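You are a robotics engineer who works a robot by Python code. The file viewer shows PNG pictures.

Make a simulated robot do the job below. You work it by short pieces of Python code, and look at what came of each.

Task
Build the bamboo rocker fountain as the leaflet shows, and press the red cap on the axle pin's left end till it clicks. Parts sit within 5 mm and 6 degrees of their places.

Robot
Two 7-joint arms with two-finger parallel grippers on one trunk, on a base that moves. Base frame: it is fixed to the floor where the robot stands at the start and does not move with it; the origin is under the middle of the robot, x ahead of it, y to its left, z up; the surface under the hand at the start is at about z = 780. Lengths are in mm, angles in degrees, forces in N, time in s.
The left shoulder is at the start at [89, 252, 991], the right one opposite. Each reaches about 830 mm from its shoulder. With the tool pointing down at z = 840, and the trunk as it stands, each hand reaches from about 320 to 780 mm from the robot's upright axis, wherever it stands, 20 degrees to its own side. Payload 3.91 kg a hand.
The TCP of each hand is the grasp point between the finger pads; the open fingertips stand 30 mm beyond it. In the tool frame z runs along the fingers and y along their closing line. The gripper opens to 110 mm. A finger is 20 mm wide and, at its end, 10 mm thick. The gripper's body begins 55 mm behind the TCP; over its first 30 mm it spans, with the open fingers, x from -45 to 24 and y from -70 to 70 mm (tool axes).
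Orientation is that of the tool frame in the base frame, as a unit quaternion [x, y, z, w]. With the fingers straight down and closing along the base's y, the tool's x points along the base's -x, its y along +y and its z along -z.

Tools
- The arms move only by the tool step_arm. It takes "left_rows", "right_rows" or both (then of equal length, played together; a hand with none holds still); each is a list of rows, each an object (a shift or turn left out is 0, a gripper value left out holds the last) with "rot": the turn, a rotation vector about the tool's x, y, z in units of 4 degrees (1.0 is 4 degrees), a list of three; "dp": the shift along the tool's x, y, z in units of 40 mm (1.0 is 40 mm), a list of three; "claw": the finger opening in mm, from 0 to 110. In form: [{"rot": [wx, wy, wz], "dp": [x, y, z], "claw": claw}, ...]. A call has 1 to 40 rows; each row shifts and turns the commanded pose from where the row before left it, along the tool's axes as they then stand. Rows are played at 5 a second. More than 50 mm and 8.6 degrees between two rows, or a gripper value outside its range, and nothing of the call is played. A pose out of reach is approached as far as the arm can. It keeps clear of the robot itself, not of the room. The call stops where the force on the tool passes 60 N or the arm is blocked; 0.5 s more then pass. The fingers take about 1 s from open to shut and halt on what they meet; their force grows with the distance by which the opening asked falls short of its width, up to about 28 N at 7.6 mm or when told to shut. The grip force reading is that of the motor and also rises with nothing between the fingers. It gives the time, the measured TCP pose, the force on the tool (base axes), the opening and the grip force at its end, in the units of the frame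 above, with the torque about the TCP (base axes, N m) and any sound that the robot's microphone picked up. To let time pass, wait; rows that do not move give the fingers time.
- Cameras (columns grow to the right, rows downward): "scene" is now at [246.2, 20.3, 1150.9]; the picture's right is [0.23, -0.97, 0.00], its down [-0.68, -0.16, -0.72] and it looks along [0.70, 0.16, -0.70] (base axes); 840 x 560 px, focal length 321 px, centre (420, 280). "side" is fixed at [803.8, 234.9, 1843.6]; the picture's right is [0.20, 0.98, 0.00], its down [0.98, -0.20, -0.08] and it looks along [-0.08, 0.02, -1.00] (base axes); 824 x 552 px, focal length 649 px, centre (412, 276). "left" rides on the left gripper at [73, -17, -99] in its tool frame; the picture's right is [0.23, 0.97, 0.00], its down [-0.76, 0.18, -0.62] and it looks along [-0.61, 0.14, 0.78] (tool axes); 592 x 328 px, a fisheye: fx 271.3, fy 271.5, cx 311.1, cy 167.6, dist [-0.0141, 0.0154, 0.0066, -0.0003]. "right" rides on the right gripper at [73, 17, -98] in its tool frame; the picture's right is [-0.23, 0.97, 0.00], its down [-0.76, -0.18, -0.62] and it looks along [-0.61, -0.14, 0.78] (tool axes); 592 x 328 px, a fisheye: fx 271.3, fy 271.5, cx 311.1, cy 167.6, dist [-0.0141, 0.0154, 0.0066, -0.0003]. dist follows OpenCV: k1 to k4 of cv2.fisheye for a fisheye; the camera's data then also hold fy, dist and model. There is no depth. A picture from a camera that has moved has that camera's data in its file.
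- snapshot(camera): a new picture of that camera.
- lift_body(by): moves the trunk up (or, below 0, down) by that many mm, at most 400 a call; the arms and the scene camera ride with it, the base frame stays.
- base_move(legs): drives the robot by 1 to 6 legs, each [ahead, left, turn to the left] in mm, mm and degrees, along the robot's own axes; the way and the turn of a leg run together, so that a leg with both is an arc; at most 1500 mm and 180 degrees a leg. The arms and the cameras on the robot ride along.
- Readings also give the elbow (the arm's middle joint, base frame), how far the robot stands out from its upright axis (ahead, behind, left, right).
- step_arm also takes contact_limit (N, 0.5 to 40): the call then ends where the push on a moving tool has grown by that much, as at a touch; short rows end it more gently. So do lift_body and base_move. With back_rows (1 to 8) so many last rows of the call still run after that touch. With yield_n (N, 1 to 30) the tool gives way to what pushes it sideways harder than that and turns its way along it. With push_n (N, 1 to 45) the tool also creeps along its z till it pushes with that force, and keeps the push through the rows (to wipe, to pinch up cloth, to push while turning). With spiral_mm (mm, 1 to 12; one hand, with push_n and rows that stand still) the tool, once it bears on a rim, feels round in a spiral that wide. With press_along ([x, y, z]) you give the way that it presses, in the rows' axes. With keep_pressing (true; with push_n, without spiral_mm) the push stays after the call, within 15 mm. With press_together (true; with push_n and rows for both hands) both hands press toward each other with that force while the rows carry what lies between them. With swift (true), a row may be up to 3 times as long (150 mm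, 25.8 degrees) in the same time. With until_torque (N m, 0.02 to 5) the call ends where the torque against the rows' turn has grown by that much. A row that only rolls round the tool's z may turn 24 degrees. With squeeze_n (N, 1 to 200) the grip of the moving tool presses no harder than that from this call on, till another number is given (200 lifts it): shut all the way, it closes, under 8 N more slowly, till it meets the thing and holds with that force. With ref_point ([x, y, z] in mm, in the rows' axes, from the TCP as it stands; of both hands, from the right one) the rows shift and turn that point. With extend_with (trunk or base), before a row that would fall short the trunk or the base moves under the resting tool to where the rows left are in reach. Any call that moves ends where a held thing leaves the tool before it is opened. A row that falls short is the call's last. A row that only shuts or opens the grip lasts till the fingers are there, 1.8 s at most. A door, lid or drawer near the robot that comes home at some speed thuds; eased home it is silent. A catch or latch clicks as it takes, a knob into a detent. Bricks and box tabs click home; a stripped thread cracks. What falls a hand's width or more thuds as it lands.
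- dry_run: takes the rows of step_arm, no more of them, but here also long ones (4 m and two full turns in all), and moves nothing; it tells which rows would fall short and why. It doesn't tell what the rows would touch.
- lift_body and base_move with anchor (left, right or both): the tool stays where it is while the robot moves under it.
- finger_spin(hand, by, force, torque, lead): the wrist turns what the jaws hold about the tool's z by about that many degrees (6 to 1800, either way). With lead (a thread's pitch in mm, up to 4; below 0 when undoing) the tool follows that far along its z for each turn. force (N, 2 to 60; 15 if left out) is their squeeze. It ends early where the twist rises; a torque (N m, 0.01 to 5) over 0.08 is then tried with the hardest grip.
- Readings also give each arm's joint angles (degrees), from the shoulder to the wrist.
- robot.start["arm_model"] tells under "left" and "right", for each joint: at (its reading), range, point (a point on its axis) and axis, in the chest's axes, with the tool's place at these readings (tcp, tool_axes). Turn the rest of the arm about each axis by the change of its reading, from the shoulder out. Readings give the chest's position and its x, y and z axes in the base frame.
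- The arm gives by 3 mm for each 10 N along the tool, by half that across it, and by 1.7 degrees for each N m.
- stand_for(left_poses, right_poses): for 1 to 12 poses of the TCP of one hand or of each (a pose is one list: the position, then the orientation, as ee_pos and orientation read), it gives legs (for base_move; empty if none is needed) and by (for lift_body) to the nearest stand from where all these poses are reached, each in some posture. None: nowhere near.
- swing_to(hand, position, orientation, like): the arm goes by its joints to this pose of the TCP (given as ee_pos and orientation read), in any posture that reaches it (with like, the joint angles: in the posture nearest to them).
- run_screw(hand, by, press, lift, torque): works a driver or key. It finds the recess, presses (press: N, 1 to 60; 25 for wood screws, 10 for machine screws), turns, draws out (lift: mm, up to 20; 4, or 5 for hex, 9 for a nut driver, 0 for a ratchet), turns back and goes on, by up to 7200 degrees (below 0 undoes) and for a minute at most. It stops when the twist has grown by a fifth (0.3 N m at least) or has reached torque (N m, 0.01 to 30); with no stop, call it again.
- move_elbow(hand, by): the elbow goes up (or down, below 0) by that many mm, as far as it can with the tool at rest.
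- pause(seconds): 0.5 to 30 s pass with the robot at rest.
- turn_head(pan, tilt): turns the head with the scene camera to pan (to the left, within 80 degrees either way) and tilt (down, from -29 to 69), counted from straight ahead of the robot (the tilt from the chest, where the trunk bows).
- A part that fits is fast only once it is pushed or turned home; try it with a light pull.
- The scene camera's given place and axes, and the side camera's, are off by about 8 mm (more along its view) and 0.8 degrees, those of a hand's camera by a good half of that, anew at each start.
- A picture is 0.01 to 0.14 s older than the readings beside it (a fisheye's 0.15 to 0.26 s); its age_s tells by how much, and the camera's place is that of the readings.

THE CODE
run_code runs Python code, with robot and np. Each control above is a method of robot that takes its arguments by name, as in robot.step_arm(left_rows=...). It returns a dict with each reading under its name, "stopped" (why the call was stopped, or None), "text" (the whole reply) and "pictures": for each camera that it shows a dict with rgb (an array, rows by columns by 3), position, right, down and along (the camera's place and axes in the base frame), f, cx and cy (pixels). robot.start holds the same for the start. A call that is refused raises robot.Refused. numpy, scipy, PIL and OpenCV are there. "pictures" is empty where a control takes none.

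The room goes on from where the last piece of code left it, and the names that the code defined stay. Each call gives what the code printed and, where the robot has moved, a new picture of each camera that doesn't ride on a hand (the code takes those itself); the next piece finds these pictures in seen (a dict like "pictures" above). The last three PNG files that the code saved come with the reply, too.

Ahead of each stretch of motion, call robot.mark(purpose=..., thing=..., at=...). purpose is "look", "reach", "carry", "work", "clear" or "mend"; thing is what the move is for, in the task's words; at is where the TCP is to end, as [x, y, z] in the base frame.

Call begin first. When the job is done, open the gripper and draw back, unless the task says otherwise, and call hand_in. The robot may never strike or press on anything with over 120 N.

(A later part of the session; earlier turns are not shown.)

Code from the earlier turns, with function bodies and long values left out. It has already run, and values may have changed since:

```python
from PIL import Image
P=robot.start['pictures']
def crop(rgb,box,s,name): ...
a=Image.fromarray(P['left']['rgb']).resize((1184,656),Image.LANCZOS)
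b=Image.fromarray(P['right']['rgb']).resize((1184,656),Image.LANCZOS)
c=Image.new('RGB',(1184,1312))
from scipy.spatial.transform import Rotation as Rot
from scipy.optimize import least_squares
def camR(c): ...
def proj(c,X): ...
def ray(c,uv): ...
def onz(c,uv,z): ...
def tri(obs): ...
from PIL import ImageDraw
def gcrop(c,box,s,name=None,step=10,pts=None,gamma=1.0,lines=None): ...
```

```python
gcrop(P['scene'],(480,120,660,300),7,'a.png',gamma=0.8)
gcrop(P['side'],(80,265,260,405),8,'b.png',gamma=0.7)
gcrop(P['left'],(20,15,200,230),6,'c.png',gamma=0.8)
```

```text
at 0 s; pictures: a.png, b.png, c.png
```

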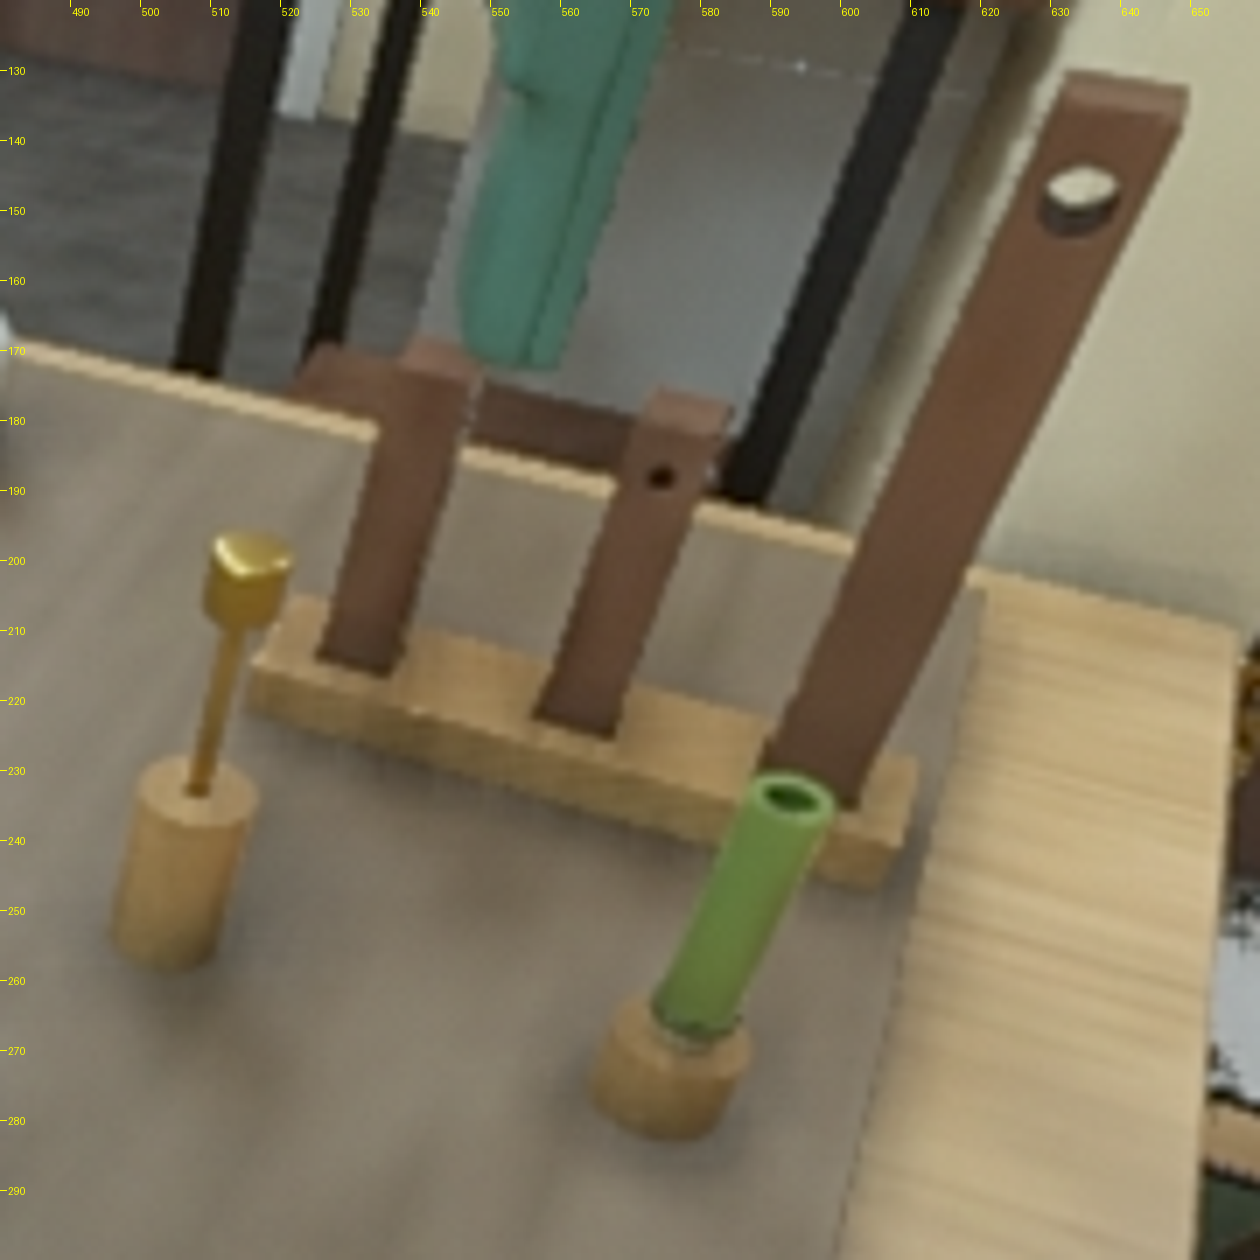

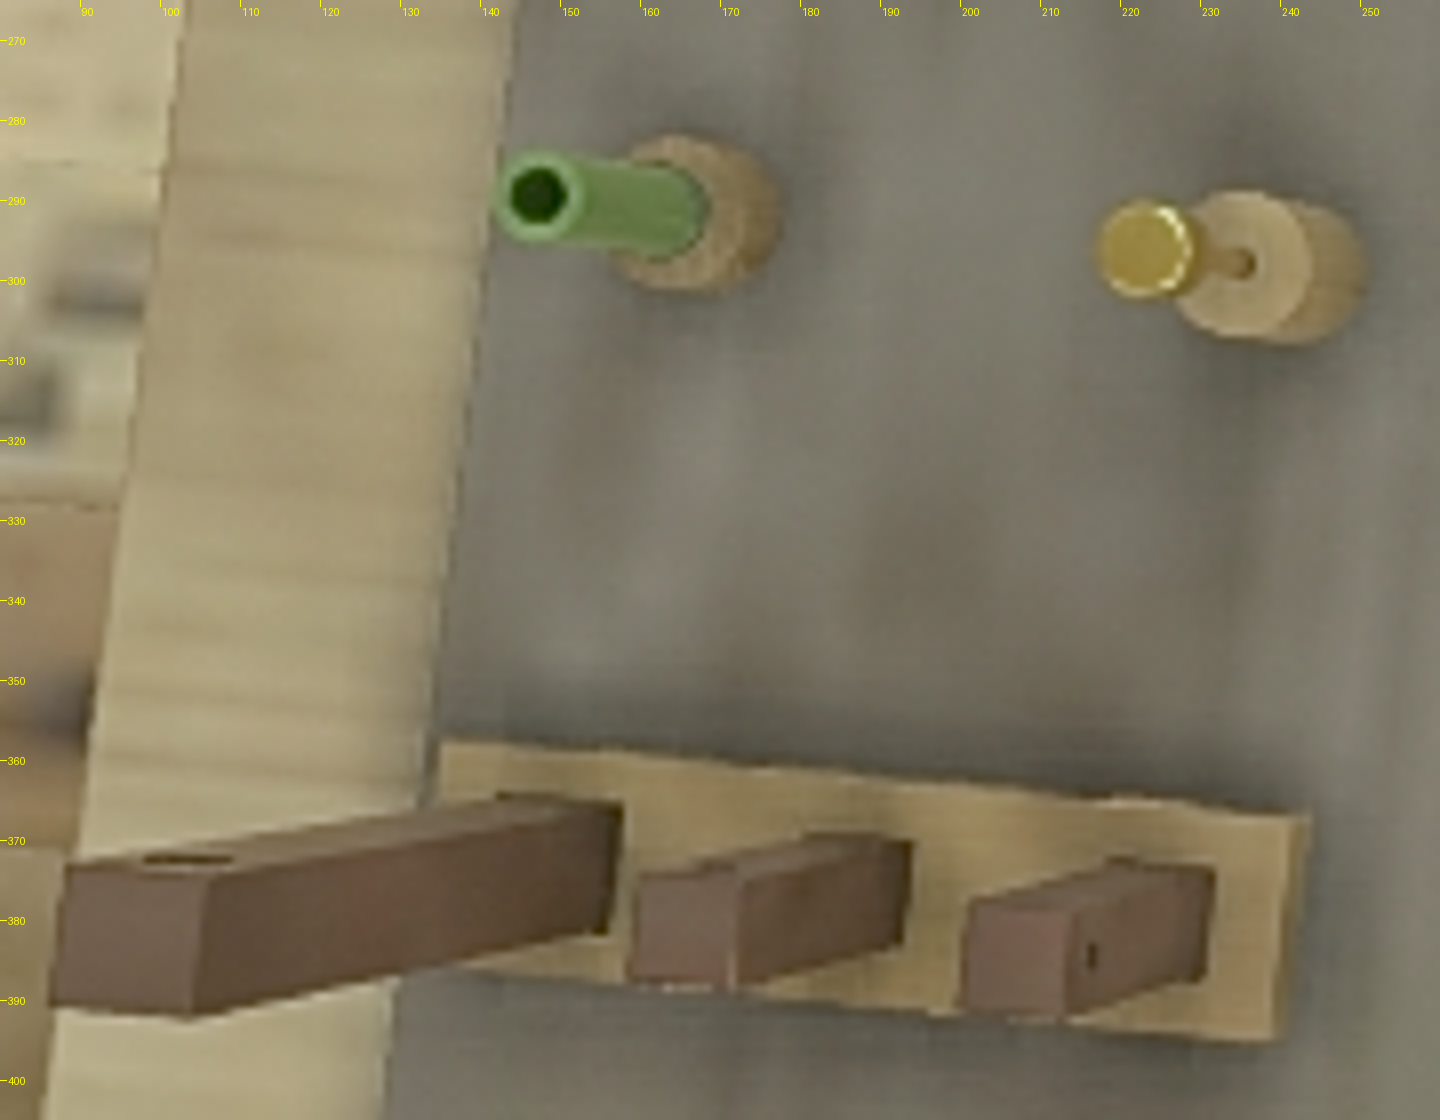

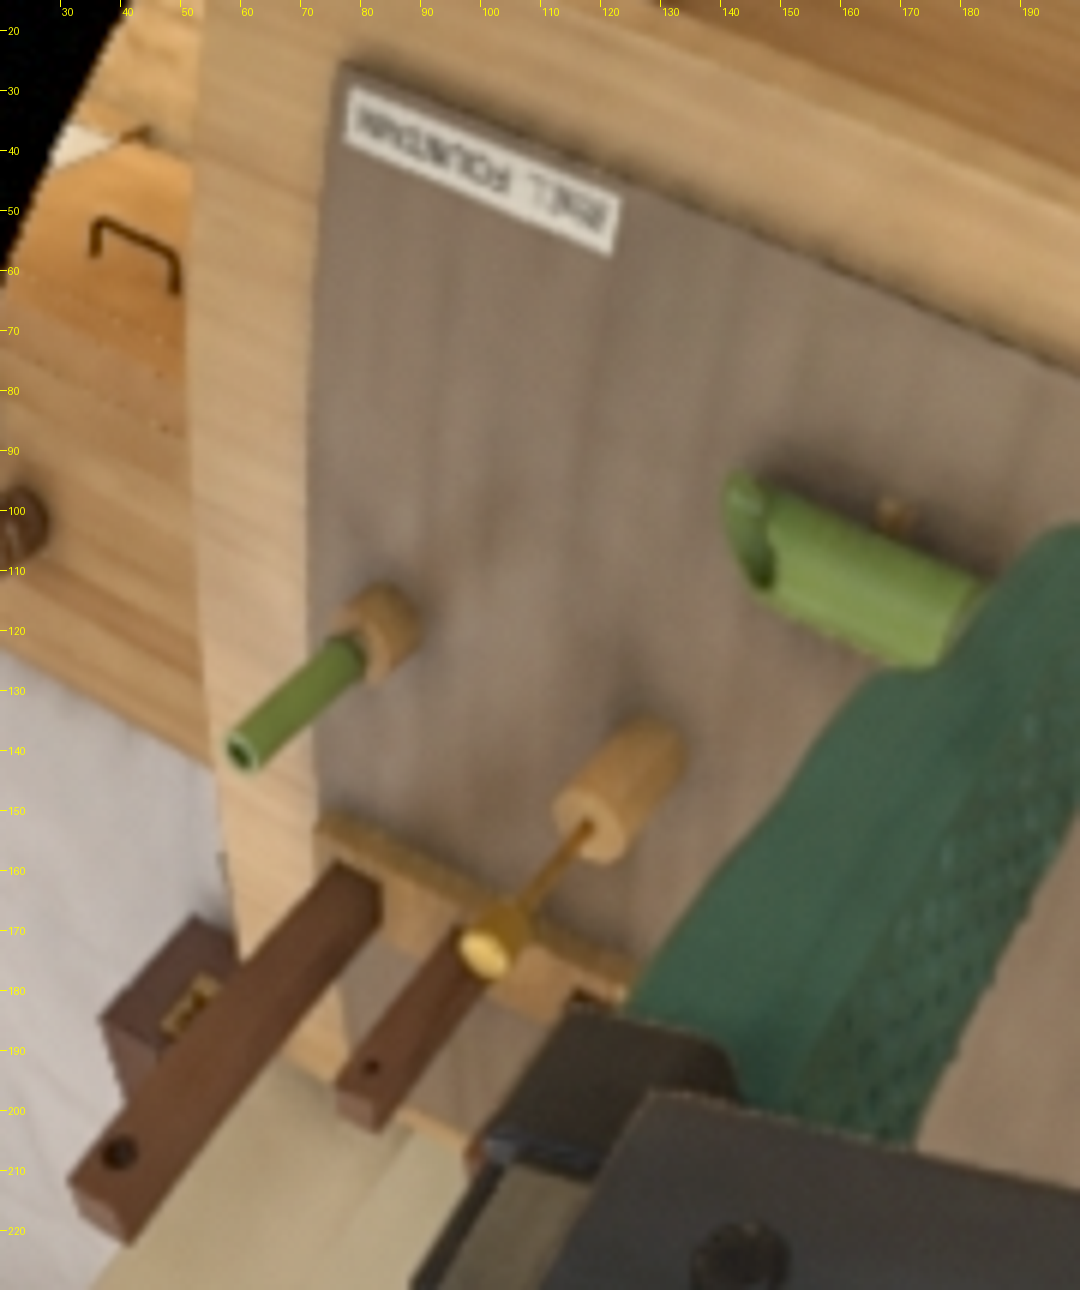

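```python
gcrop(P['scene'],(350,220,590,390),6,'a.png',gamma=0.9)
gcrop(P['side'],(145,165,405,265),6,'b.png',gamma=0.8)
i1=gcrop(P['side'],(290,390,360,480),10,gamma=0.8); i2=gcrop(P['scene'],(440,150,495,205),14,gamma=0.9)
c=Image.new('RGB',(i1.width+i2.width,900)); c.paste(i1,(0,0)); c.paste(i2,(700,0)); c.save('c.png')
```

```text
at 0 s; pictures: a.png, b.png, c.png
```

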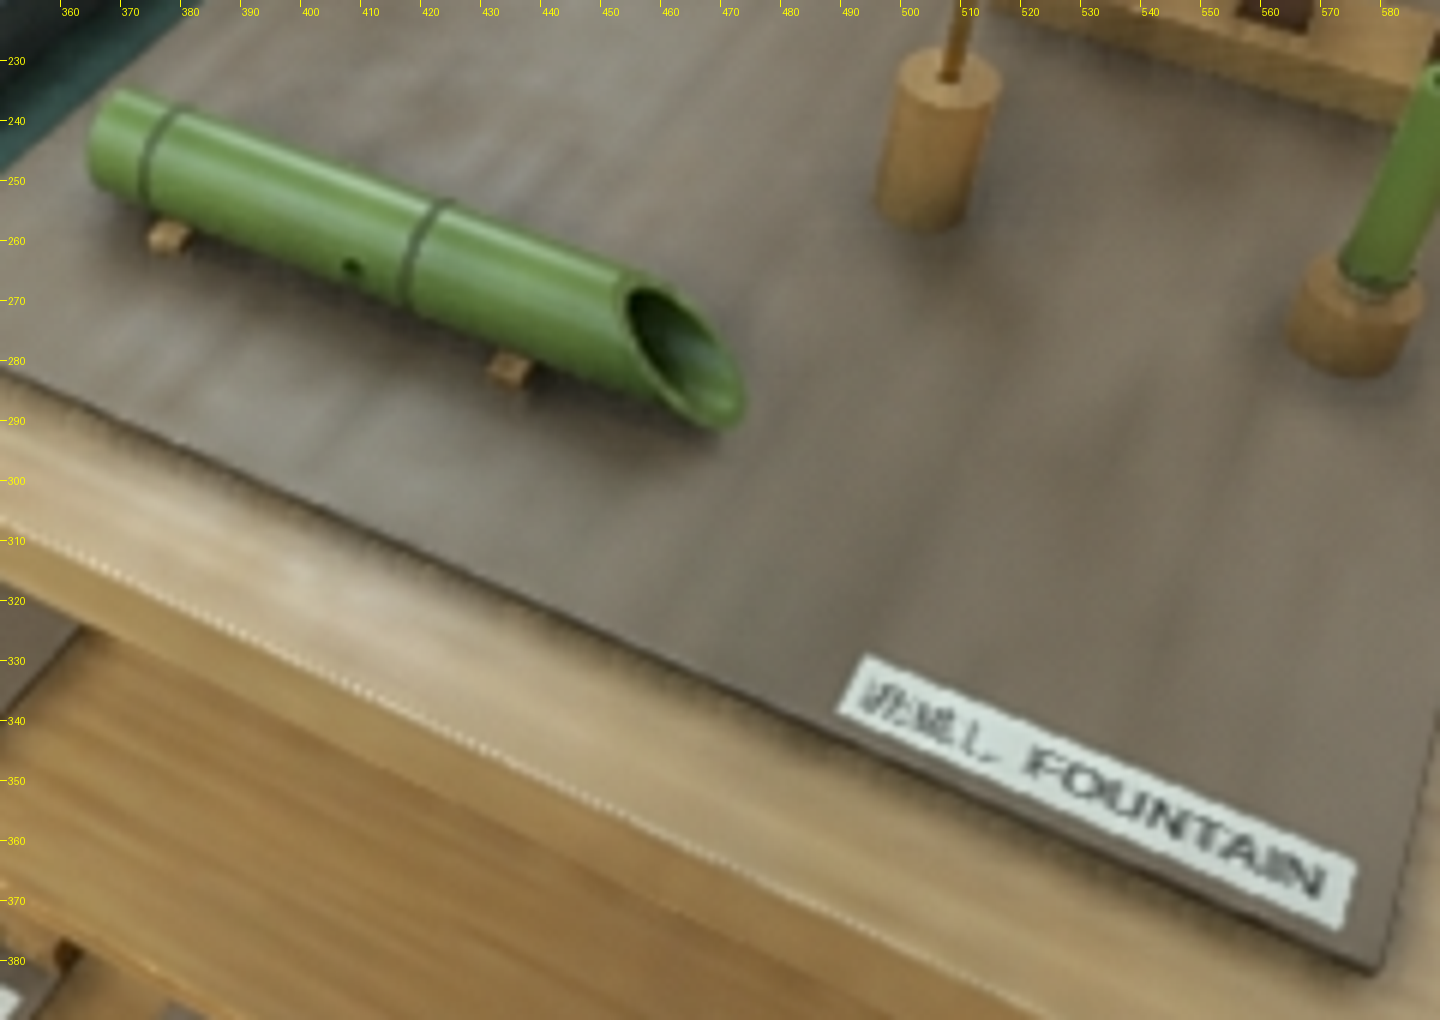

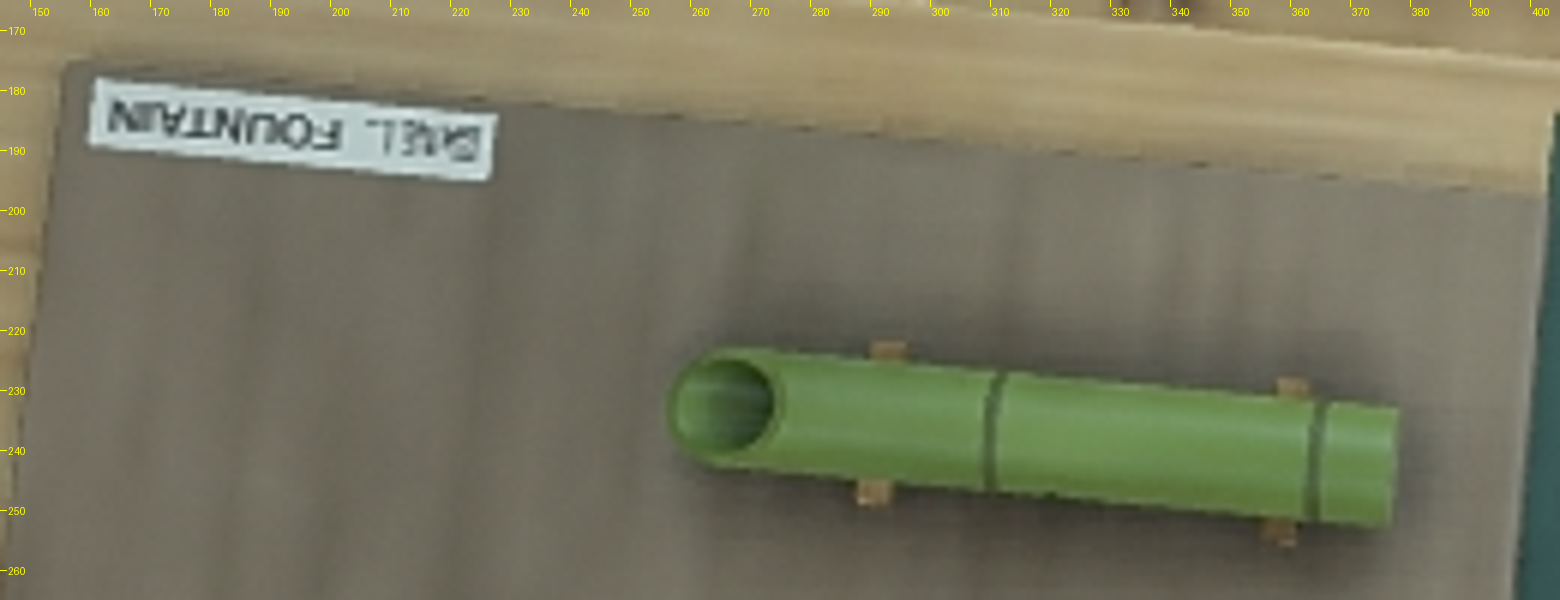

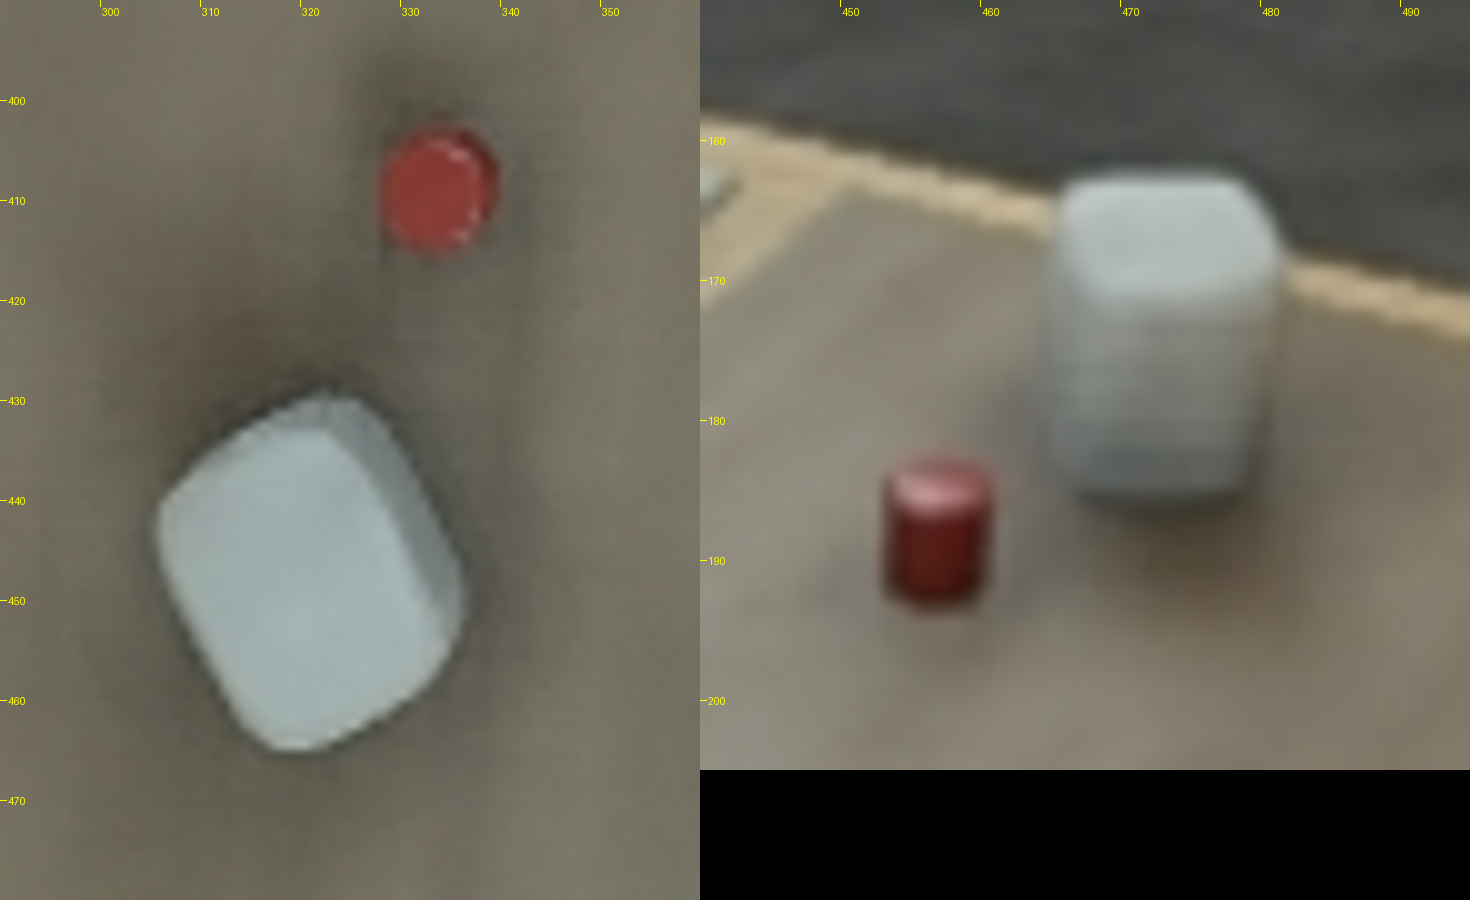

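```python
PIC={}  # name -> picture dict with 'cam'
def addpic(name,cam,c):
    c=dict(c); c['cam']=cam; PIC[name]=c; return c
for k in P: addpic(k+'0',k,P[k])
OBS={}
def ob(pic,org,s,d):
    for k,(x,y) in d.items(): OBS[(pic,k)]=np.array([org[0]+x/s,org[1]+y/s])
def quad(n,NL,NR,FR,FL): return {n+k:v for k,v in zip(['NL','NR','FR','FL'],[NL,NR,FR,FL]) if v is not None}
ob('scene0',(220,155),7,{**quad('base',(58,455),(598,692),(1224,218),(745,77)),'baseNRb':(626,782),**quad('pk',(296,505),(420,560),(534,487),(408,436)),
 **quad('sl',(510,340),(558,355),(607,324),(560,307)),**quad('sr',(661,393),(709,412),(758,379),(709,360)),**quad('st',(622,171),(674,184),(722,153),(672,139)),
 **quad('pond',(684,233),(1000,345),(1163,228),(851,133)),'matNR':(678,887),'matFR':(1312,314)})
ob('side0',(390,175),6,{**quad('base',(954,190),(211,114),(107,1123),(863,1201)),**quad('pk',(668,217),(486,198),(473,342),(655,360)),
 **quad('sr',(474,531),(398,523),(391,600),(467,607)),**quad('sl',(692,553),(615,546),(609,623),(685,630)),**quad('st',(840,923),(750,913),(742,1005),(833,1014)),
 **quad('pond',(668,818),(199,770),(169,1071),(641,1121)),'matNR':(85,53)})
ob('left0',(215,90),7,{'baseNR':(551,260),'baseNL':(1216,605),'baseNRb':(561,202),**quad('pk',(959,529),(795,449),(713,553),(873,631)),
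 **quad('sr',(628,691),(563,663),(528,709),(594,739)),**quad('sl',(811,770),(750,743),(712,787),(773,813)),'pondNR':(299,762),'pondNL':(680,909),'matNR':(464,63),'matFR':(66,832)})
ob('right0',(480,40),8,{'baseNR':(524,252),'baseNRb':(447,207),**quad('pk',(793,427),(692,385),(632,523),(733,561)),**quad('sr',(554,704),(512,696),(482,765),(524,773)),
 **quad('sl',(678,736),(640,726),(607,791),(644,799)),**quad('st',(613,1021),(572,1018),(536,1082),(573,1084)),'pondNL':(560,946),'matNR':(364,80)})
ob('right0',(265,10),5,{**quad('lab',(510,111),(106,81),(105,145),(503,172)),'spoutTop':(198,817),'pinTop':(627,887),'pinHold':(583,748),'tubeHole':(995,399)})
ob('scene0',(480,120),7,{'spoutTop':(791,798),'pinTop':(252,555),'pinHold':(198,792),'tallHole':(1079,201),'p2Hole':(661,477),**quad('tall',(1058,105),(1182,124),(1190,88),(1068,70)),
 **quad('p2',(643,421),(712,434),(730,402),(660,389)),'rackNL':(251,663),'rackNR':(900,848),'rackFR':(919,762)})
ob('side0',(80,265),8,{'spoutTop':(538,196),'pinTop':(1145,249),'pinHold':(1240,264),'tallHole':(188,859),**quad('tall',(208,875),(66,864),(50,1005),(192,1018)),
 **quad('p2',(742,883),(637,874),(627,982),(733,990)),**quad('p1',(1073,911),(970,902),(960,1010),(1064,1019)),'rackNL':(1293,815),'rackNR':(441,740),'rackFL':(1272,1040),'p1Hole':(1093,955)})
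ob('left0',(20,15),6,{**quad('lab',(622,201),(350,86),(346,142),(611,257)),'spoutTop':(239,752),'pinTop':(484,956),'pinHold':(588,826),'tallHole':(120,1153),'p2Hole':(371,1067),'tallNR':(67,1181),'tallFL':(130,1246)})
ob('scene0',(350,220),6,{**quad('lab',(836,709),(1341,932),(1358,861),(866,653)),'tubeHole':(351,267)})
ob('side0',(145,165),6,{**quad('lab',(498,115),(95,78),(88,143),(491,181))})
ob('side0',(290,390),10,{'capTop':(433,196),'stoneTop':(297,590)})
ob('scene0',(440-50,150),14,{'capTop':(941,486),'stoneTop':(1168,235)})
CAL={k:np.zeros(6) for k in ['scene','side','left','right']}
SIG={'scene':(6,0.6),'side':(6,0.6),'left':(3,0.35),'right':(3,0.35)}
def corr(c,cal=None):
    e=(CAL if cal is None else cal)[c['cam']]; R=camR(c); R2=R@Rot.from_rotvec(np.radians(e[3:])).as_matrix()
    d=dict(c); d['position']=np.array(c['position'])+R@e[:3]; d['right'],d['down'],d['along']=R2.T; return d
def bundle(extra=None):
    names=sorted({k for _,k in OBS}); names=[n for n in names if sum(1 for p,k in OBS if k==n)>=2]
    X0=np.array([tri([(corr(PIC[p]),uv) for (p,k),uv in OBS.items() if k==n])[0] for n in names]); idx={n:i for i,n in enumerate(names)}
    cams=list(CAL); by={}
    for (p,k),uv in OBS.items():
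        if k in idx: by.setdefault(p,[]).append((idx[k],uv))
    def res(x):
        cal={c:x[6*i:6*i+6] for i,c in enumerate(cams)}; X=x[24:].reshape(-1,3); r=[]
        for p,l in by.items(): r.append(((proj(corr(PIC[p],cal),X[[i for i,_ in l]])-np.array([u for _,u in l]))/0.35).ravel())
        for c in cams: r.append(cal[c]/np.repeat(SIG[c],3))
        if extra: r.append(extra({n:X[i] for n,i in idx.items()}))
        return np.concatenate(r)
    s=least_squares(res,np.concatenate([np.concatenate([CAL[c] for c in cams]),X0.ravel()]),loss='soft_l1')
    for i,c in enumerate(cams): CAL[c]=s.x[6*i:6*i+6]
    print('rms',np.sqrt(np.mean(s.fun**2)),CAL)
    return {n:s.x[24+3*i:27+3*i] for n,i in idx.items()}
def ex(X):
    z=np.array([X[n][2] for n in X if n[:-2] in('base','pk','sl','sr','st','pond') and n[-1]!='b']); r=list((z-z.mean())/0.2)
    z=np.array([X[n][2] for n in X if n[:-2]=='lab']); r+=list((z-z.mean())/0.2)
    r.append((X['matNR'][2]-X['matFR'][2])/0.2); r.append((z.mean()-X['matNR'][2]-3)/2)
    return np.array(r)
PT=bundle(ex)
for n,v in PT.items(): print(n,v)
```

```text
rms 0.5789691106770534 {'scene': array([-0.15,  1.4 , -0.61,  0.28, -0.03,  0.01]), 'side': array([-0.38, -0.51,  5.04, -0.15,  0.12,  0.09]), 'left': array([ 2.69, -1.27, -6.08,  0.32,  0.17,  0.04]), 'right': array([-0.42,  6.88,  4.84, -0.03, -0.36,  0.19])}
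baseFL [918.81 408.05 812.31]
baseFR [859.65 218.8  812.32]
baseNL [662.66 488.29 812.31]
baseNR [603.24 298.59 812.28]
baseNRb [604.14 299.81 782.51]
capTop [909.46  89.14 805.36]
labFL [536.54 -18.51 788.51]
labFR [ 504.62 -124.36  788.49]
labNL [519.13 -13.3  788.51]
labNR [ 486.86 -119.33  788.47]
matFR [857.39 189.75 782.43]
matNR [573.32 270.33 782.39]
p2FL [ 825.05 -122.68  890.3 ]
p2FR [ 819.96 -139.87  891.26]
p2Hole [ 802.61 -125.15  878.15]
p2NL [ 806.54 -117.45  890.22]
p2NR [ 801.33 -134.43  891.38]
pinHold [708.56 -24.06 832.6 ]
pinTop [708.62 -23.97 896.57]
pkFL [691.62 401.07 812.34]
pkFR [676.56 354.87 812.34]
pkNL [654.99 412.22 812.34]
pkNR [640.31 366.2  812.41]
pondFL [887.03 355.51 812.33]
pondFR [849.7  236.83 812.3 ]
pondNL [810.88 378.58 812.31]
pondNR [774.04 260.74 812.33]
rackNL [815.35 -40.42 804.53]
rackNR [ 767.44 -203.19  803.02]
slFL [763.36 393.89 812.33]
slFR [757.36 374.93 812.36]
slNL [743.97 399.69 812.33]
slNR [737.96 380.65 812.39]
spoutTop [ 674.23 -138.93  873.59]
srFL [745.99 338.67 812.34]
srFR [739.85 319.71 812.36]
srNL [726.61 344.09 812.31]
srNR [720.62 325.51 812.38]
stFL [869.75 410.64 812.31]
stFR [862.74 388.64 812.4 ]
stNL [846.81 417.32 812.29]
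stNR [839.76 395.12 812.38]
stoneTop [961.66  60.59 826.6 ]
tallFL [ 809.82 -177.92  976.36]
tallFR [ 803.18 -200.15  976.72]
tallHole [ 783.89 -182.29  958.59]
tallNL [ 787.5  -171.24  976.39]
tallNR [ 781.27 -193.44  976.7 ]
tubeHole [623.67 127.67 805.28]
at 0 s; pictures: none, as the robot has not moved
```

```python
d1=PT['baseFL']-PT['baseNL']+PT['baseFR']-PT['baseNR']; TH=np.degrees(np.arctan2(d1[1],d1[0])); print(TH)
TH=-17.35
RW=Rot.from_euler('z',TH,degrees=True).as_matrix()
def W(u,v=None,z=None):
    return RW@np.array([u,v,z] if v is not None else u,float)
def toW(X): return np.array(X,float)@RW
for n,v in PT.items(): print(n,toW(v))
S0=corr(PIC['scene0']); D0=corr(PIC['side0'])
for n,a,b in [('leafTR',(439,43),(387,520)),('leafTL',(288,29),(735,551)),('leafBR',(405,193),(401,377)),('leafBL',(274,156),(662,399))]:
    X,e=tri([(S0,a),(D0,b)]); print(n,toW(X),e)
for n,b in [('tabNR',(118,149)),('tabNL',(686,201)),('tabFR',(77,484))]: print(n,toW(onz(D0,b,782)))
for n,b in [('tubeTip',(256.3,232.5)),('tubeEndN',(378.3,233)),('tubeEndF',(376.7,253)),('tubeN',(270,223)),('tubeF',(268,243))]: print(n,toW(onz(D0,b,805)))
gcrop(P['side'],(0,0,480,170),3,'a.png',gamma=0.7)
```

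```text
-17.3398421774283
baseFL [755.32 663.48 812.31]
baseFR [755.29 465.2  812.32]
baseNL [486.9  663.69 812.31]
baseNR [486.75 464.9  812.28]
baseNRb [487.25 466.33 782.51]
capTop [841.5  356.29 805.36]
labFL [517.65 142.34 788.51]
labFR [518.75  31.78 788.49]
labNL [499.48 142.12 788.51]
labNR [500.29  31.29 788.47]
matFR [761.8  436.8  782.43]
matNR [466.62 429.   782.39]
p2FL [824.1  128.94 890.3 ]
p2FR [824.36 111.02 891.26]
p2Hole [803.41 119.89 878.15]
p2NL [804.87 128.41 890.22]
p2NR [804.96 110.64 891.38]
pinHold [683.5  188.33 832.6 ]
pinTop [683.53 188.44 896.57]
pkFL [540.55 589.07 812.34]
pkFR [539.95 540.48 812.34]
pkNL [502.26 588.79 812.34]
pkNR [501.97 540.48 812.41]
pondFL [740.65 603.85 812.33]
pondFR [740.42 479.45 812.3 ]
pondNL [661.09 603.16 812.31]
pondNR [661.07 479.7  812.33]
rackNL [790.31 204.56 804.53]
rackNR [793.11  34.91 803.02]
slFL [611.17 603.61 812.33]
slFR [611.09 583.72 812.36]
slNL [590.93 603.36 812.33]
slNR [590.87 583.39 812.39]
spoutTop [684.98  68.45 873.59]
srFL [611.05 545.72 812.34]
srFR [610.85 525.8  812.36]
srNL [590.94 545.12 812.31]
srNR [590.76 525.59 812.38]
stFL [707.72 651.33 812.31]
stFR [707.59 628.23 812.4 ]
stNL [683.83 650.86 812.29]
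stNR [683.73 627.56 812.38]
stoneTop [899.83 344.61 826.6 ]
tallFL [826.03  71.67 976.36]
tallFR [826.32  48.48 976.72]
tallHole [802.59  59.76 958.59]
tallNL [802.73  71.39 976.39]
tallNR [803.4   48.34 976.7 ]
tubeHole [557.22 307.84 805.28]
leafTR [ 930.07  459.89 1045.24] [array([ 0.3, -0.1]), array([ 0.5, -0.2])]
leafTL [ 922.66  875.31 1046.01] [array([0.6, 0.1]), array([ 0.9, -0.7])]
leafBR [781.51 456.88 785.47] [array([ 0.2, -0. ]), array([ 0.2, -0.1])]
leafBL [773.66 877.61 783.77] [array([-0., -0.]), array([-0. ,  0.1])]
tabNR [458.17 -48.27 782.  ]
tabNL [447.81 893.71 782.  ]
tabFR [1003.04  -39.04  782.  ]
tubeTip [575.51 201.9  805.  ]
tubeEndN [556.11 396.6  805.  ]
tubeEndF [588.46 397.5  805.  ]
tubeN [557.98 221.92 805.  ]
tubeF [590.41 222.59 805.  ]
at 0 s; pictures: a.png
```

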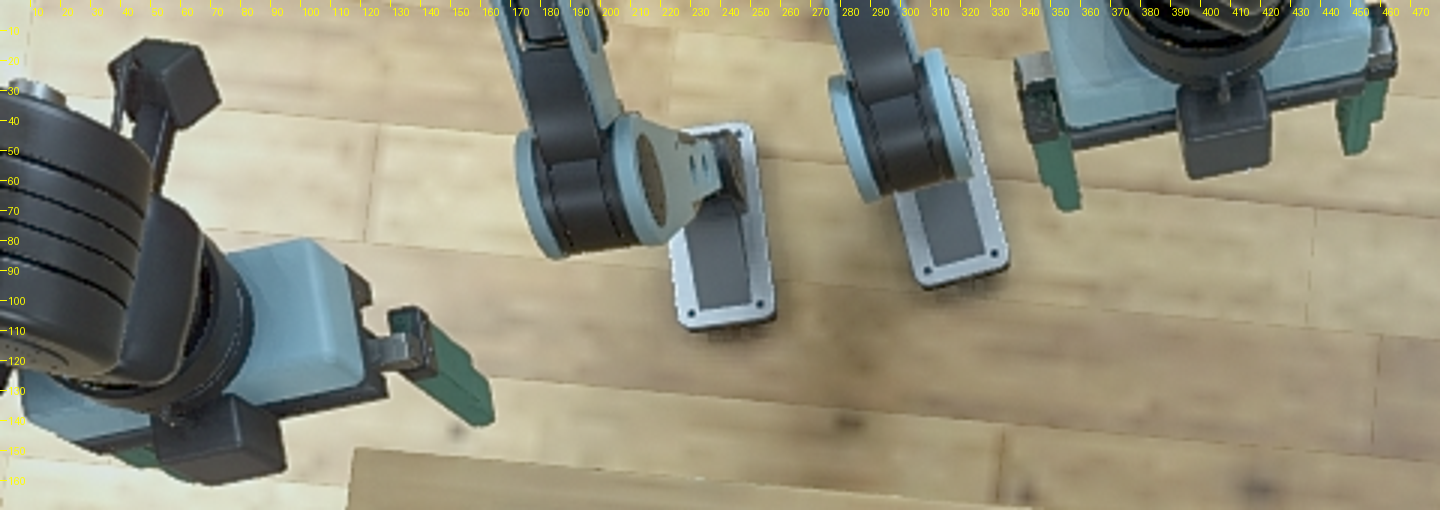

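```python
AM=robot.start['arm_model']
def fk(h,q,full=False):
    m=AM[h]; R=np.eye(3); t=np.zeros(3); pts=[]; axs=[]
    for i in range(7):
        a=np.array(m['axis'][i]); a=a/np.linalg.norm(a); p=np.array(m['point'][i]); pts.append(R@p+t); axs.append(R@a)
        Ri=Rot.from_rotvec(a*np.radians(q[i]-m['at'][i])).as_matrix(); t=R@(p-Ri@p)+t; R=R@Ri
    p=R@np.array(m['tcp'])+t; Rt=R@np.array(m['tool_axes']).T
    return (p,Rt,np.array(pts),np.array(axs)) if full else (p,Rt)
CH_P=np.array([76.2,1.2,1002.2]); CH_R=np.array(robot.start['chest axes']).T
def chestW(st):
    Rz=Rot.from_euler('z',st[2],degrees=True).as_matrix(); return Rz@CH_P+np.array([st[0],st[1],0]),Rz@CH_R
def ik(h,p,R,st,q0,iters=60):
    cp,cR=chestW(st); p=cR.T@(np.array(p,float)-cp); R=cR.T@R; q=np.array(q0,float); rg=np.array(AM[h]['range']); mid=rg.mean(1); half=(rg[:,1]-rg[:,0])/2
    for it in range(iters):
        pp,RR,pts,axs=fk(h,q,True); e=np.concatenate([p-pp,200*Rot.from_matrix(R@RR.T).as_rotvec()])
        J=np.vstack([np.cross(axs,pp-pts).T,200*axs.T])*np.pi/180
        Ji=J.T@np.linalg.inv(J@J.T+0.02*np.eye(6)); g=-6*((q-mid)/half)**5
        dq=Ji@e+(np.eye(7)-Ji@J)@g*(1 if it<iters-10 else 0); dq*=min(1,15/max(1e-9,np.abs(dq).max())); q=np.clip(q+dq,rg[:,0],rg[:,1])
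    pp,RR,pts,axs=fk(h,q,True)
    return q,np.linalg.norm(p-pp)+200*np.linalg.norm(Rot.from_matrix(R@RR.T).as_rotvec()),cR@pts[3]+cp,np.minimum(q-rg[:,0],rg[:,1]-q).min()
def rx(a): return Rot.from_euler('x',a,degrees=True).as_matrix()
def ry(a): return Rot.from_euler('y',a,degrees=True).as_matrix()
def rz(a): return Rot.from_euler('z',a,degrees=True).as_matrix()
DOWN=np.diag([-1.,1,-1])
def T(yaw=0,pitch=0):
    # tool pointing down, leaned forward by pitch (about its closing line), then turned by yaw; W frame
    return rz(yaw)@ry(-pitch)@DOWN
print(T(0,30)[:,2],T(90,90))
poses={'right':[('p1',(815,184,898),T(0,20)),('sl',(601,593,898),T(0,20)),('p2',(814,120,898),T(-90,20)),('sr',(601,535,898),T(0,20)),
 ('p2b',(814,120,898),T(90,0)),('p2c',(814,120,898),T(0,20)),('sr90',(601,535,898),T(90,20)),
 ('pin',(683,188,910),T(90,0)),('pin30',(683,188,910),T(90,-20)),('pin0',(683,188,910),T(0,0)),('pinin0',(601,400,877),T(90,90)),('pinin1',(601,500,877),T(90,90)),
 ('tall',(814,60,975),T(0,20)),('st',(695,640,975),T(90,20)),('sp',(685,68,880),T(90,0)),('sp-30',(685,68,880),T(90,-30)),('spin',(695,555,960),T(90,90)),('spin60',(695,555,960),T(90,60))],
 'left':[('stone',(900,345,840),T(-45,20)),('stone2',(900,345,840),T(45,0)),('pk',(521,565,845),T(0,20)),('tube',(573,350,815),T(-90,0)),('tube2',(560,565,875),T(0,-15)),('tube3',(560,565,875),T(0,15)),('cap',(841,356,820),T(-90,0)),('cap20',(841,356,820),T(-90,-20)),('capin',(601,660,877),T(-90,90)),('capin70',(601,660,877),T(-90,70))]}
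st=(170,420,0)
for h in poses:
    for n,p,R in poses[h]:
        q,e,el,mg=ik(h,p,R,st,AM[h]['at']); print(h,n,np.round(q),'err %.0f'%e,np.round(el),'margin %.0f'%mg)
```

```text
[ 0.5   0.   -0.87] [[-0. -1.  0.]
 [-0.  0.  1.]
 [-1.  0. -0.]]
right p1 [ 134.   41.  -86.   90.  -99.   85. -131.] err 0 [ 530.  -27. 1028.] margin 30
right sl [144. -15. -90.  85. -92.  90. -80.] err 0 [ 561.  286. 1086.] margin 8
right p2 [ 142.   31. -103.   70.  -92.  102.  -54.] err 0 [ 552.   22. 1067.] margin 13
right sr [144.  -5. -90.  98. -92.  90. -77.] err 0 [ 575.  229. 1091.] margin 18
right p2b [ 132.   38.  -83.   69.  -89.  102. -172.] err 233 [ 542.  -11. 1024.] margin 0
right p2c [ 132.   48.  -84.   90.  -99.   85. -139.] err 0 [ 504.  -59. 1020.] margin 30
right sr90 [ 129.    5.  -78.   99.  -87.   82. -172.] err 12 [ 596.  169. 1010.] margin 0
right pin [ 123.   45.  -66.  106.  -86.  111. -172.] err 130 [517. -47. 987.] margin 0
right pin30 [ 138.   39.  -88.  104.  -87.  115. -172.] err 118 [ 535.  -15. 1049.] margin 0
right pin0 [ 139.   48.  -87.  106.  -79.   99. -121.] err 0 [ 503.  -56. 1045.] margin 16
right pinin0 [  52.   11.  -15.  123.  -89.   71. -172.] err 177 [381. 112. 683.] margin 0
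right pinin1 [ 114.   34.  -97.  118. -139.   -8. -147.] err 0 [548.   9. 923.] margin 25
right tall [ 139.   51.  -81.   81.  -95.   93. -150.] err 0 [ 490.  -69. 1047.] margin 22
right st [ 137.  -22.  -69.   45.  -88.   90. -172.] err 103 [ 554.  318. 1056.] margin 0
right sp [ 122.   61.  -71.  104.  -88.  105. -172.] err 194 [ 446. -110.  987.] margin 0
right sp-30 [ 153.   49. -116.  108.  -93.  105. -172.] err 158 [ 481.  -64. 1087.] margin 0
right spin [  86.    4.  -40.   95.  -90.   49. -172.] err 156 [530. 166. 791.] margin 0
right spin60 [ 111.   10.  -58.   91.  -90.   60. -172.] err 88 [587. 136. 917.] margin 0
left stone [-49. 147.  86.  64.  90. -69.  17.] err 432 [ 557.  829. 1012.] margin 0
left stone2 [-48. 147.  85.  54.  98. -89. 105.] err 527 [ 557.  829. 1017.] margin 0
left pk [-21. 143.  69. 144.  83. -75. 112.] err 62 [ 507.  852. 1132.] margin 0
left tube [-47. 147.  86. 113.  95. -85.  17.] err 283 [ 556.  829. 1022.] margin 0
left tube2 [-26. 142.  71. 121. 123. -82.  75.] err 0 [ 515.  854. 1113.] margin 5
left tube3 [-17. 141.  68. 139.  95. -73.  97.] err 0 [ 491.  860. 1146.] margin 5
left cap [-50. 147.  86.  65.  96. -88. -24.] err 444 [ 557.  829. 1009.] margin 0
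left cap20 [ -50.  147.   85.   64.   90. -105.  -18.] err 528 [ 557.  829. 1006.] margin 0
left capin [ -66.  100.   87.  113.  164.  -57. -109.] err 91 [347. 996. 971.] margin 0
left capin70 [-34. 100.  59. 118. 161. -51. -89.] err 0 [ 344.  997. 1003.] margin 3
at 0 s; pictures: none, as the robot has not moved
```

```python
def allik(h,p,R,st,n=24,seed=0):
    rng=np.random.default_rng(seed); rg=np.array(AM[h]['range']); out=[]
    seeds=[[a,b,c,90,d,e,f] for (a,b,c) in [(70,30,-30),(130,30,-80)] for d,e in [(-90,70),(90,-70),(90,70),(-90,-70)] for f in (-90,90)]
    if h=='left': seeds=[[s[0],s[1],s[2]*SG3]+s[3:] for s in seeds]
    for s in seeds:
        q,e,el,mg=ik(h,p,R,st,s,50)
        if e<3 and not any(np.abs(q-o[0]).max()<30 for o in out): out.append((q,el,mg))
    return sorted(out,key=lambda o:-o[2])
SG3=1
print(fk('left',[130,30,-80,90,-90,80,0],True)[2][3],fk('right',[130,30,-80,90,-90,80,0],True)[2][3])
import time; t0=time.time()
for h in poses:
    for n,p,R in poses[h]:
        print(h,n,' | '.join('%s elz %.0f m %.0f'%(np.round(q).astype(int).tolist(),el[2],mg) for q,el,mg in allik(h,p,R,st)[:3]))
print(time.time()-t0)
```

```text
[248.84 392.75 198.7 ] [ 248.76 -392.84  198.78]
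right p1 [130, 41, -81, 90, -102, 89, -132] elz 1013 m 26 | [117, 37, -61, 90, 67, -99, 45] elz 961 m 16
right sl [143, -15, -89, 85, -93, 91, -80] elz 1080 m 8 | [134, -16, -81, 85, 77, -101, 99] elz 1035 m 7
right p2 [140, 32, -99, 70, -95, 105, -55] elz 1057 m 10 | [137, 32, -93, 70, 81, -107, 125] elz 1044 m 8 | [108, -22, 33, 70, 111, 115, -126] elz 913 m 0
right sr [143, -5, -89, 98, -93, 92, -77] elz 1084 m 18 | [134, -6, -82, 98, 79, -101, 102] elz 1039 m 14
right p2b [149, 36, -115, 69, -69, 87, 119] elz 1092 m 21 | [133, 38, -85, 69, -88, 101, 121] elz 1028 m 14 | [131, 38, -81, 69, 89, -103, -59] elz 1020 m 12
right p2c [128, 48, -78, 90, -102, 89, -139] elz 1004 m 26 | [115, 44, -59, 90, 68, -98, 38] elz 958 m 17 | [103, -22, 37, 90, -46, -115, -38] elz 890 m 0
right sr90 [125, 4, -74, 99, 89, -86, 5] elz 990 m 27 | [161, 3, -111, 99, 126, -49, -8] elz 1171 m 9 | [167, 0, -117, 99, -43, 44, 165] elz 1197 m 3
right pin [138, 48, -86, 106, -79, 100, 149] elz 1042 m 15 | [135, 47, -82, 106, 100, -102, -30] elz 1032 m 13 | [162, 44, -118, 106, 114, -82, -36] elz 1130 m 8
right pin30 [149, 38, -102, 104, -81, 106, 153] elz 1092 m 9 | [146, 38, -99, 104, 97, -108, -26] elz 1083 m 7
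right pin0 [136, 47, -84, 106, -80, 101, -121] elz 1036 m 14 | [133, 47, -80, 106, 99, -103, 60] elz 1026 m 12
right pinin0 [62, 32, -33, 123, -75, 47, 133] elz 740 m 21 | [101, 51, -82, 123, -15, 19, 85] elz 895 m 21 | [57, 24, -25, 123, 99, -57, -44] elz 712 m 21
right pinin1 [65, 15, -40, 118, -95, 48, 143] elz 714 m 26 | [99, 33, -80, 118, -54, 10, 121] elz 860 m 26 | [107, 34, -89, 118, -5, 6, 76] elz 895 m 26
right tall [136, 50, -76, 81, -97, 95, -150] elz 1037 m 20 | [127, 48, -62, 81, 75, -101, 29] elz 1009 m 14 | [124, -21, 57, 81, -65, -109, -50] elz 997 m 2
right st [153, -20, -102, 44, -49, 76, 152] elz 1119 m 3 | [139, -21, -74, 44, -82, 88, 158] elz 1066 m 2 | [137, -22, -70, 45, 93, -90, -22] elz 1058 m 1
right sp [127, 62, -77, 104, -86, 103, 132] elz 999 m 12 | [125, 62, -75, 104, 93, -104, -48] elz 996 m 11 | [3, 137, 23, 104, 125, -65, -61] elz 1184 m 10
right sp-30 [144, 51, -104, 108, -97, 111, 142] elz 1055 m 4 | [144, 51, -103, 108, 83, -111, -38] elz 1054 m 4
right spin [122, 21, -90, 95, 1, 16, 85] elz 969 m 44 | [110, 19, -74, 95, -46, 21, 123] elz 907 m 42 | [133, 20, -104, 95, 41, 20, 53] elz 1020 m 37
right spin60 [140, 16, -96, 91, 130, -31, -32] elz 1063 m 30 | [105, 6, -51, 91, 84, -67, -18] elz 890 m 29 | [150, 14, -110, 91, -22, 25, 128] elz 1114 m 20
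left stone 
left stone2 
left pk 
left tube [127, 3, -88, 102, 91, -92, 10] elz 996 m 23 | [130, 3, -91, 102, -87, 89, -170] elz 1011 m 2 | [167, -10, -125, 102, -47, 49, 172] elz 1189 m 0
left tube2 [132, 40, -84, 121, -66, 98, -97] elz 1023 m 17 | [129, 39, -81, 121, 113, -100, 84] elz 1010 m 15
left tube3 [132, 41, -80, 139, 88, -98, 97] elz 1021 m 5 | [135, 42, -84, 139, -91, 95, -83] elz 1036 m 5
left cap 
left cap20 
left capin [44, 38, 7, 114, 128, -81, -59] elz 737 m 30 | [44, 57, -6, 114, -36, 66, 106] elz 811 m 30 | [65, 76, -41, 114, -12, 57, 83] elz 915 m 30
left capin70 [51, 53, -1, 118, 122, -78, -53] elz 804 m 26 | [55, 67, -15, 118, -47, 66, 117] elz 871 m 26 | [89, 80, -58, 118, -31, 55, 103] elz 954 m 26
9.842508792877197
at 0 s; pictures: none, as the robot has not moved
```

```python
gcrop(P['scene'],(130,190,430,440),4.5,'a.png',gamma=0.8)
gcrop(P['left'],(240,20,490,220),5,'b.png',gamma=0.8)
```

```text
at 0 s; pictures: a.png, b.png
```

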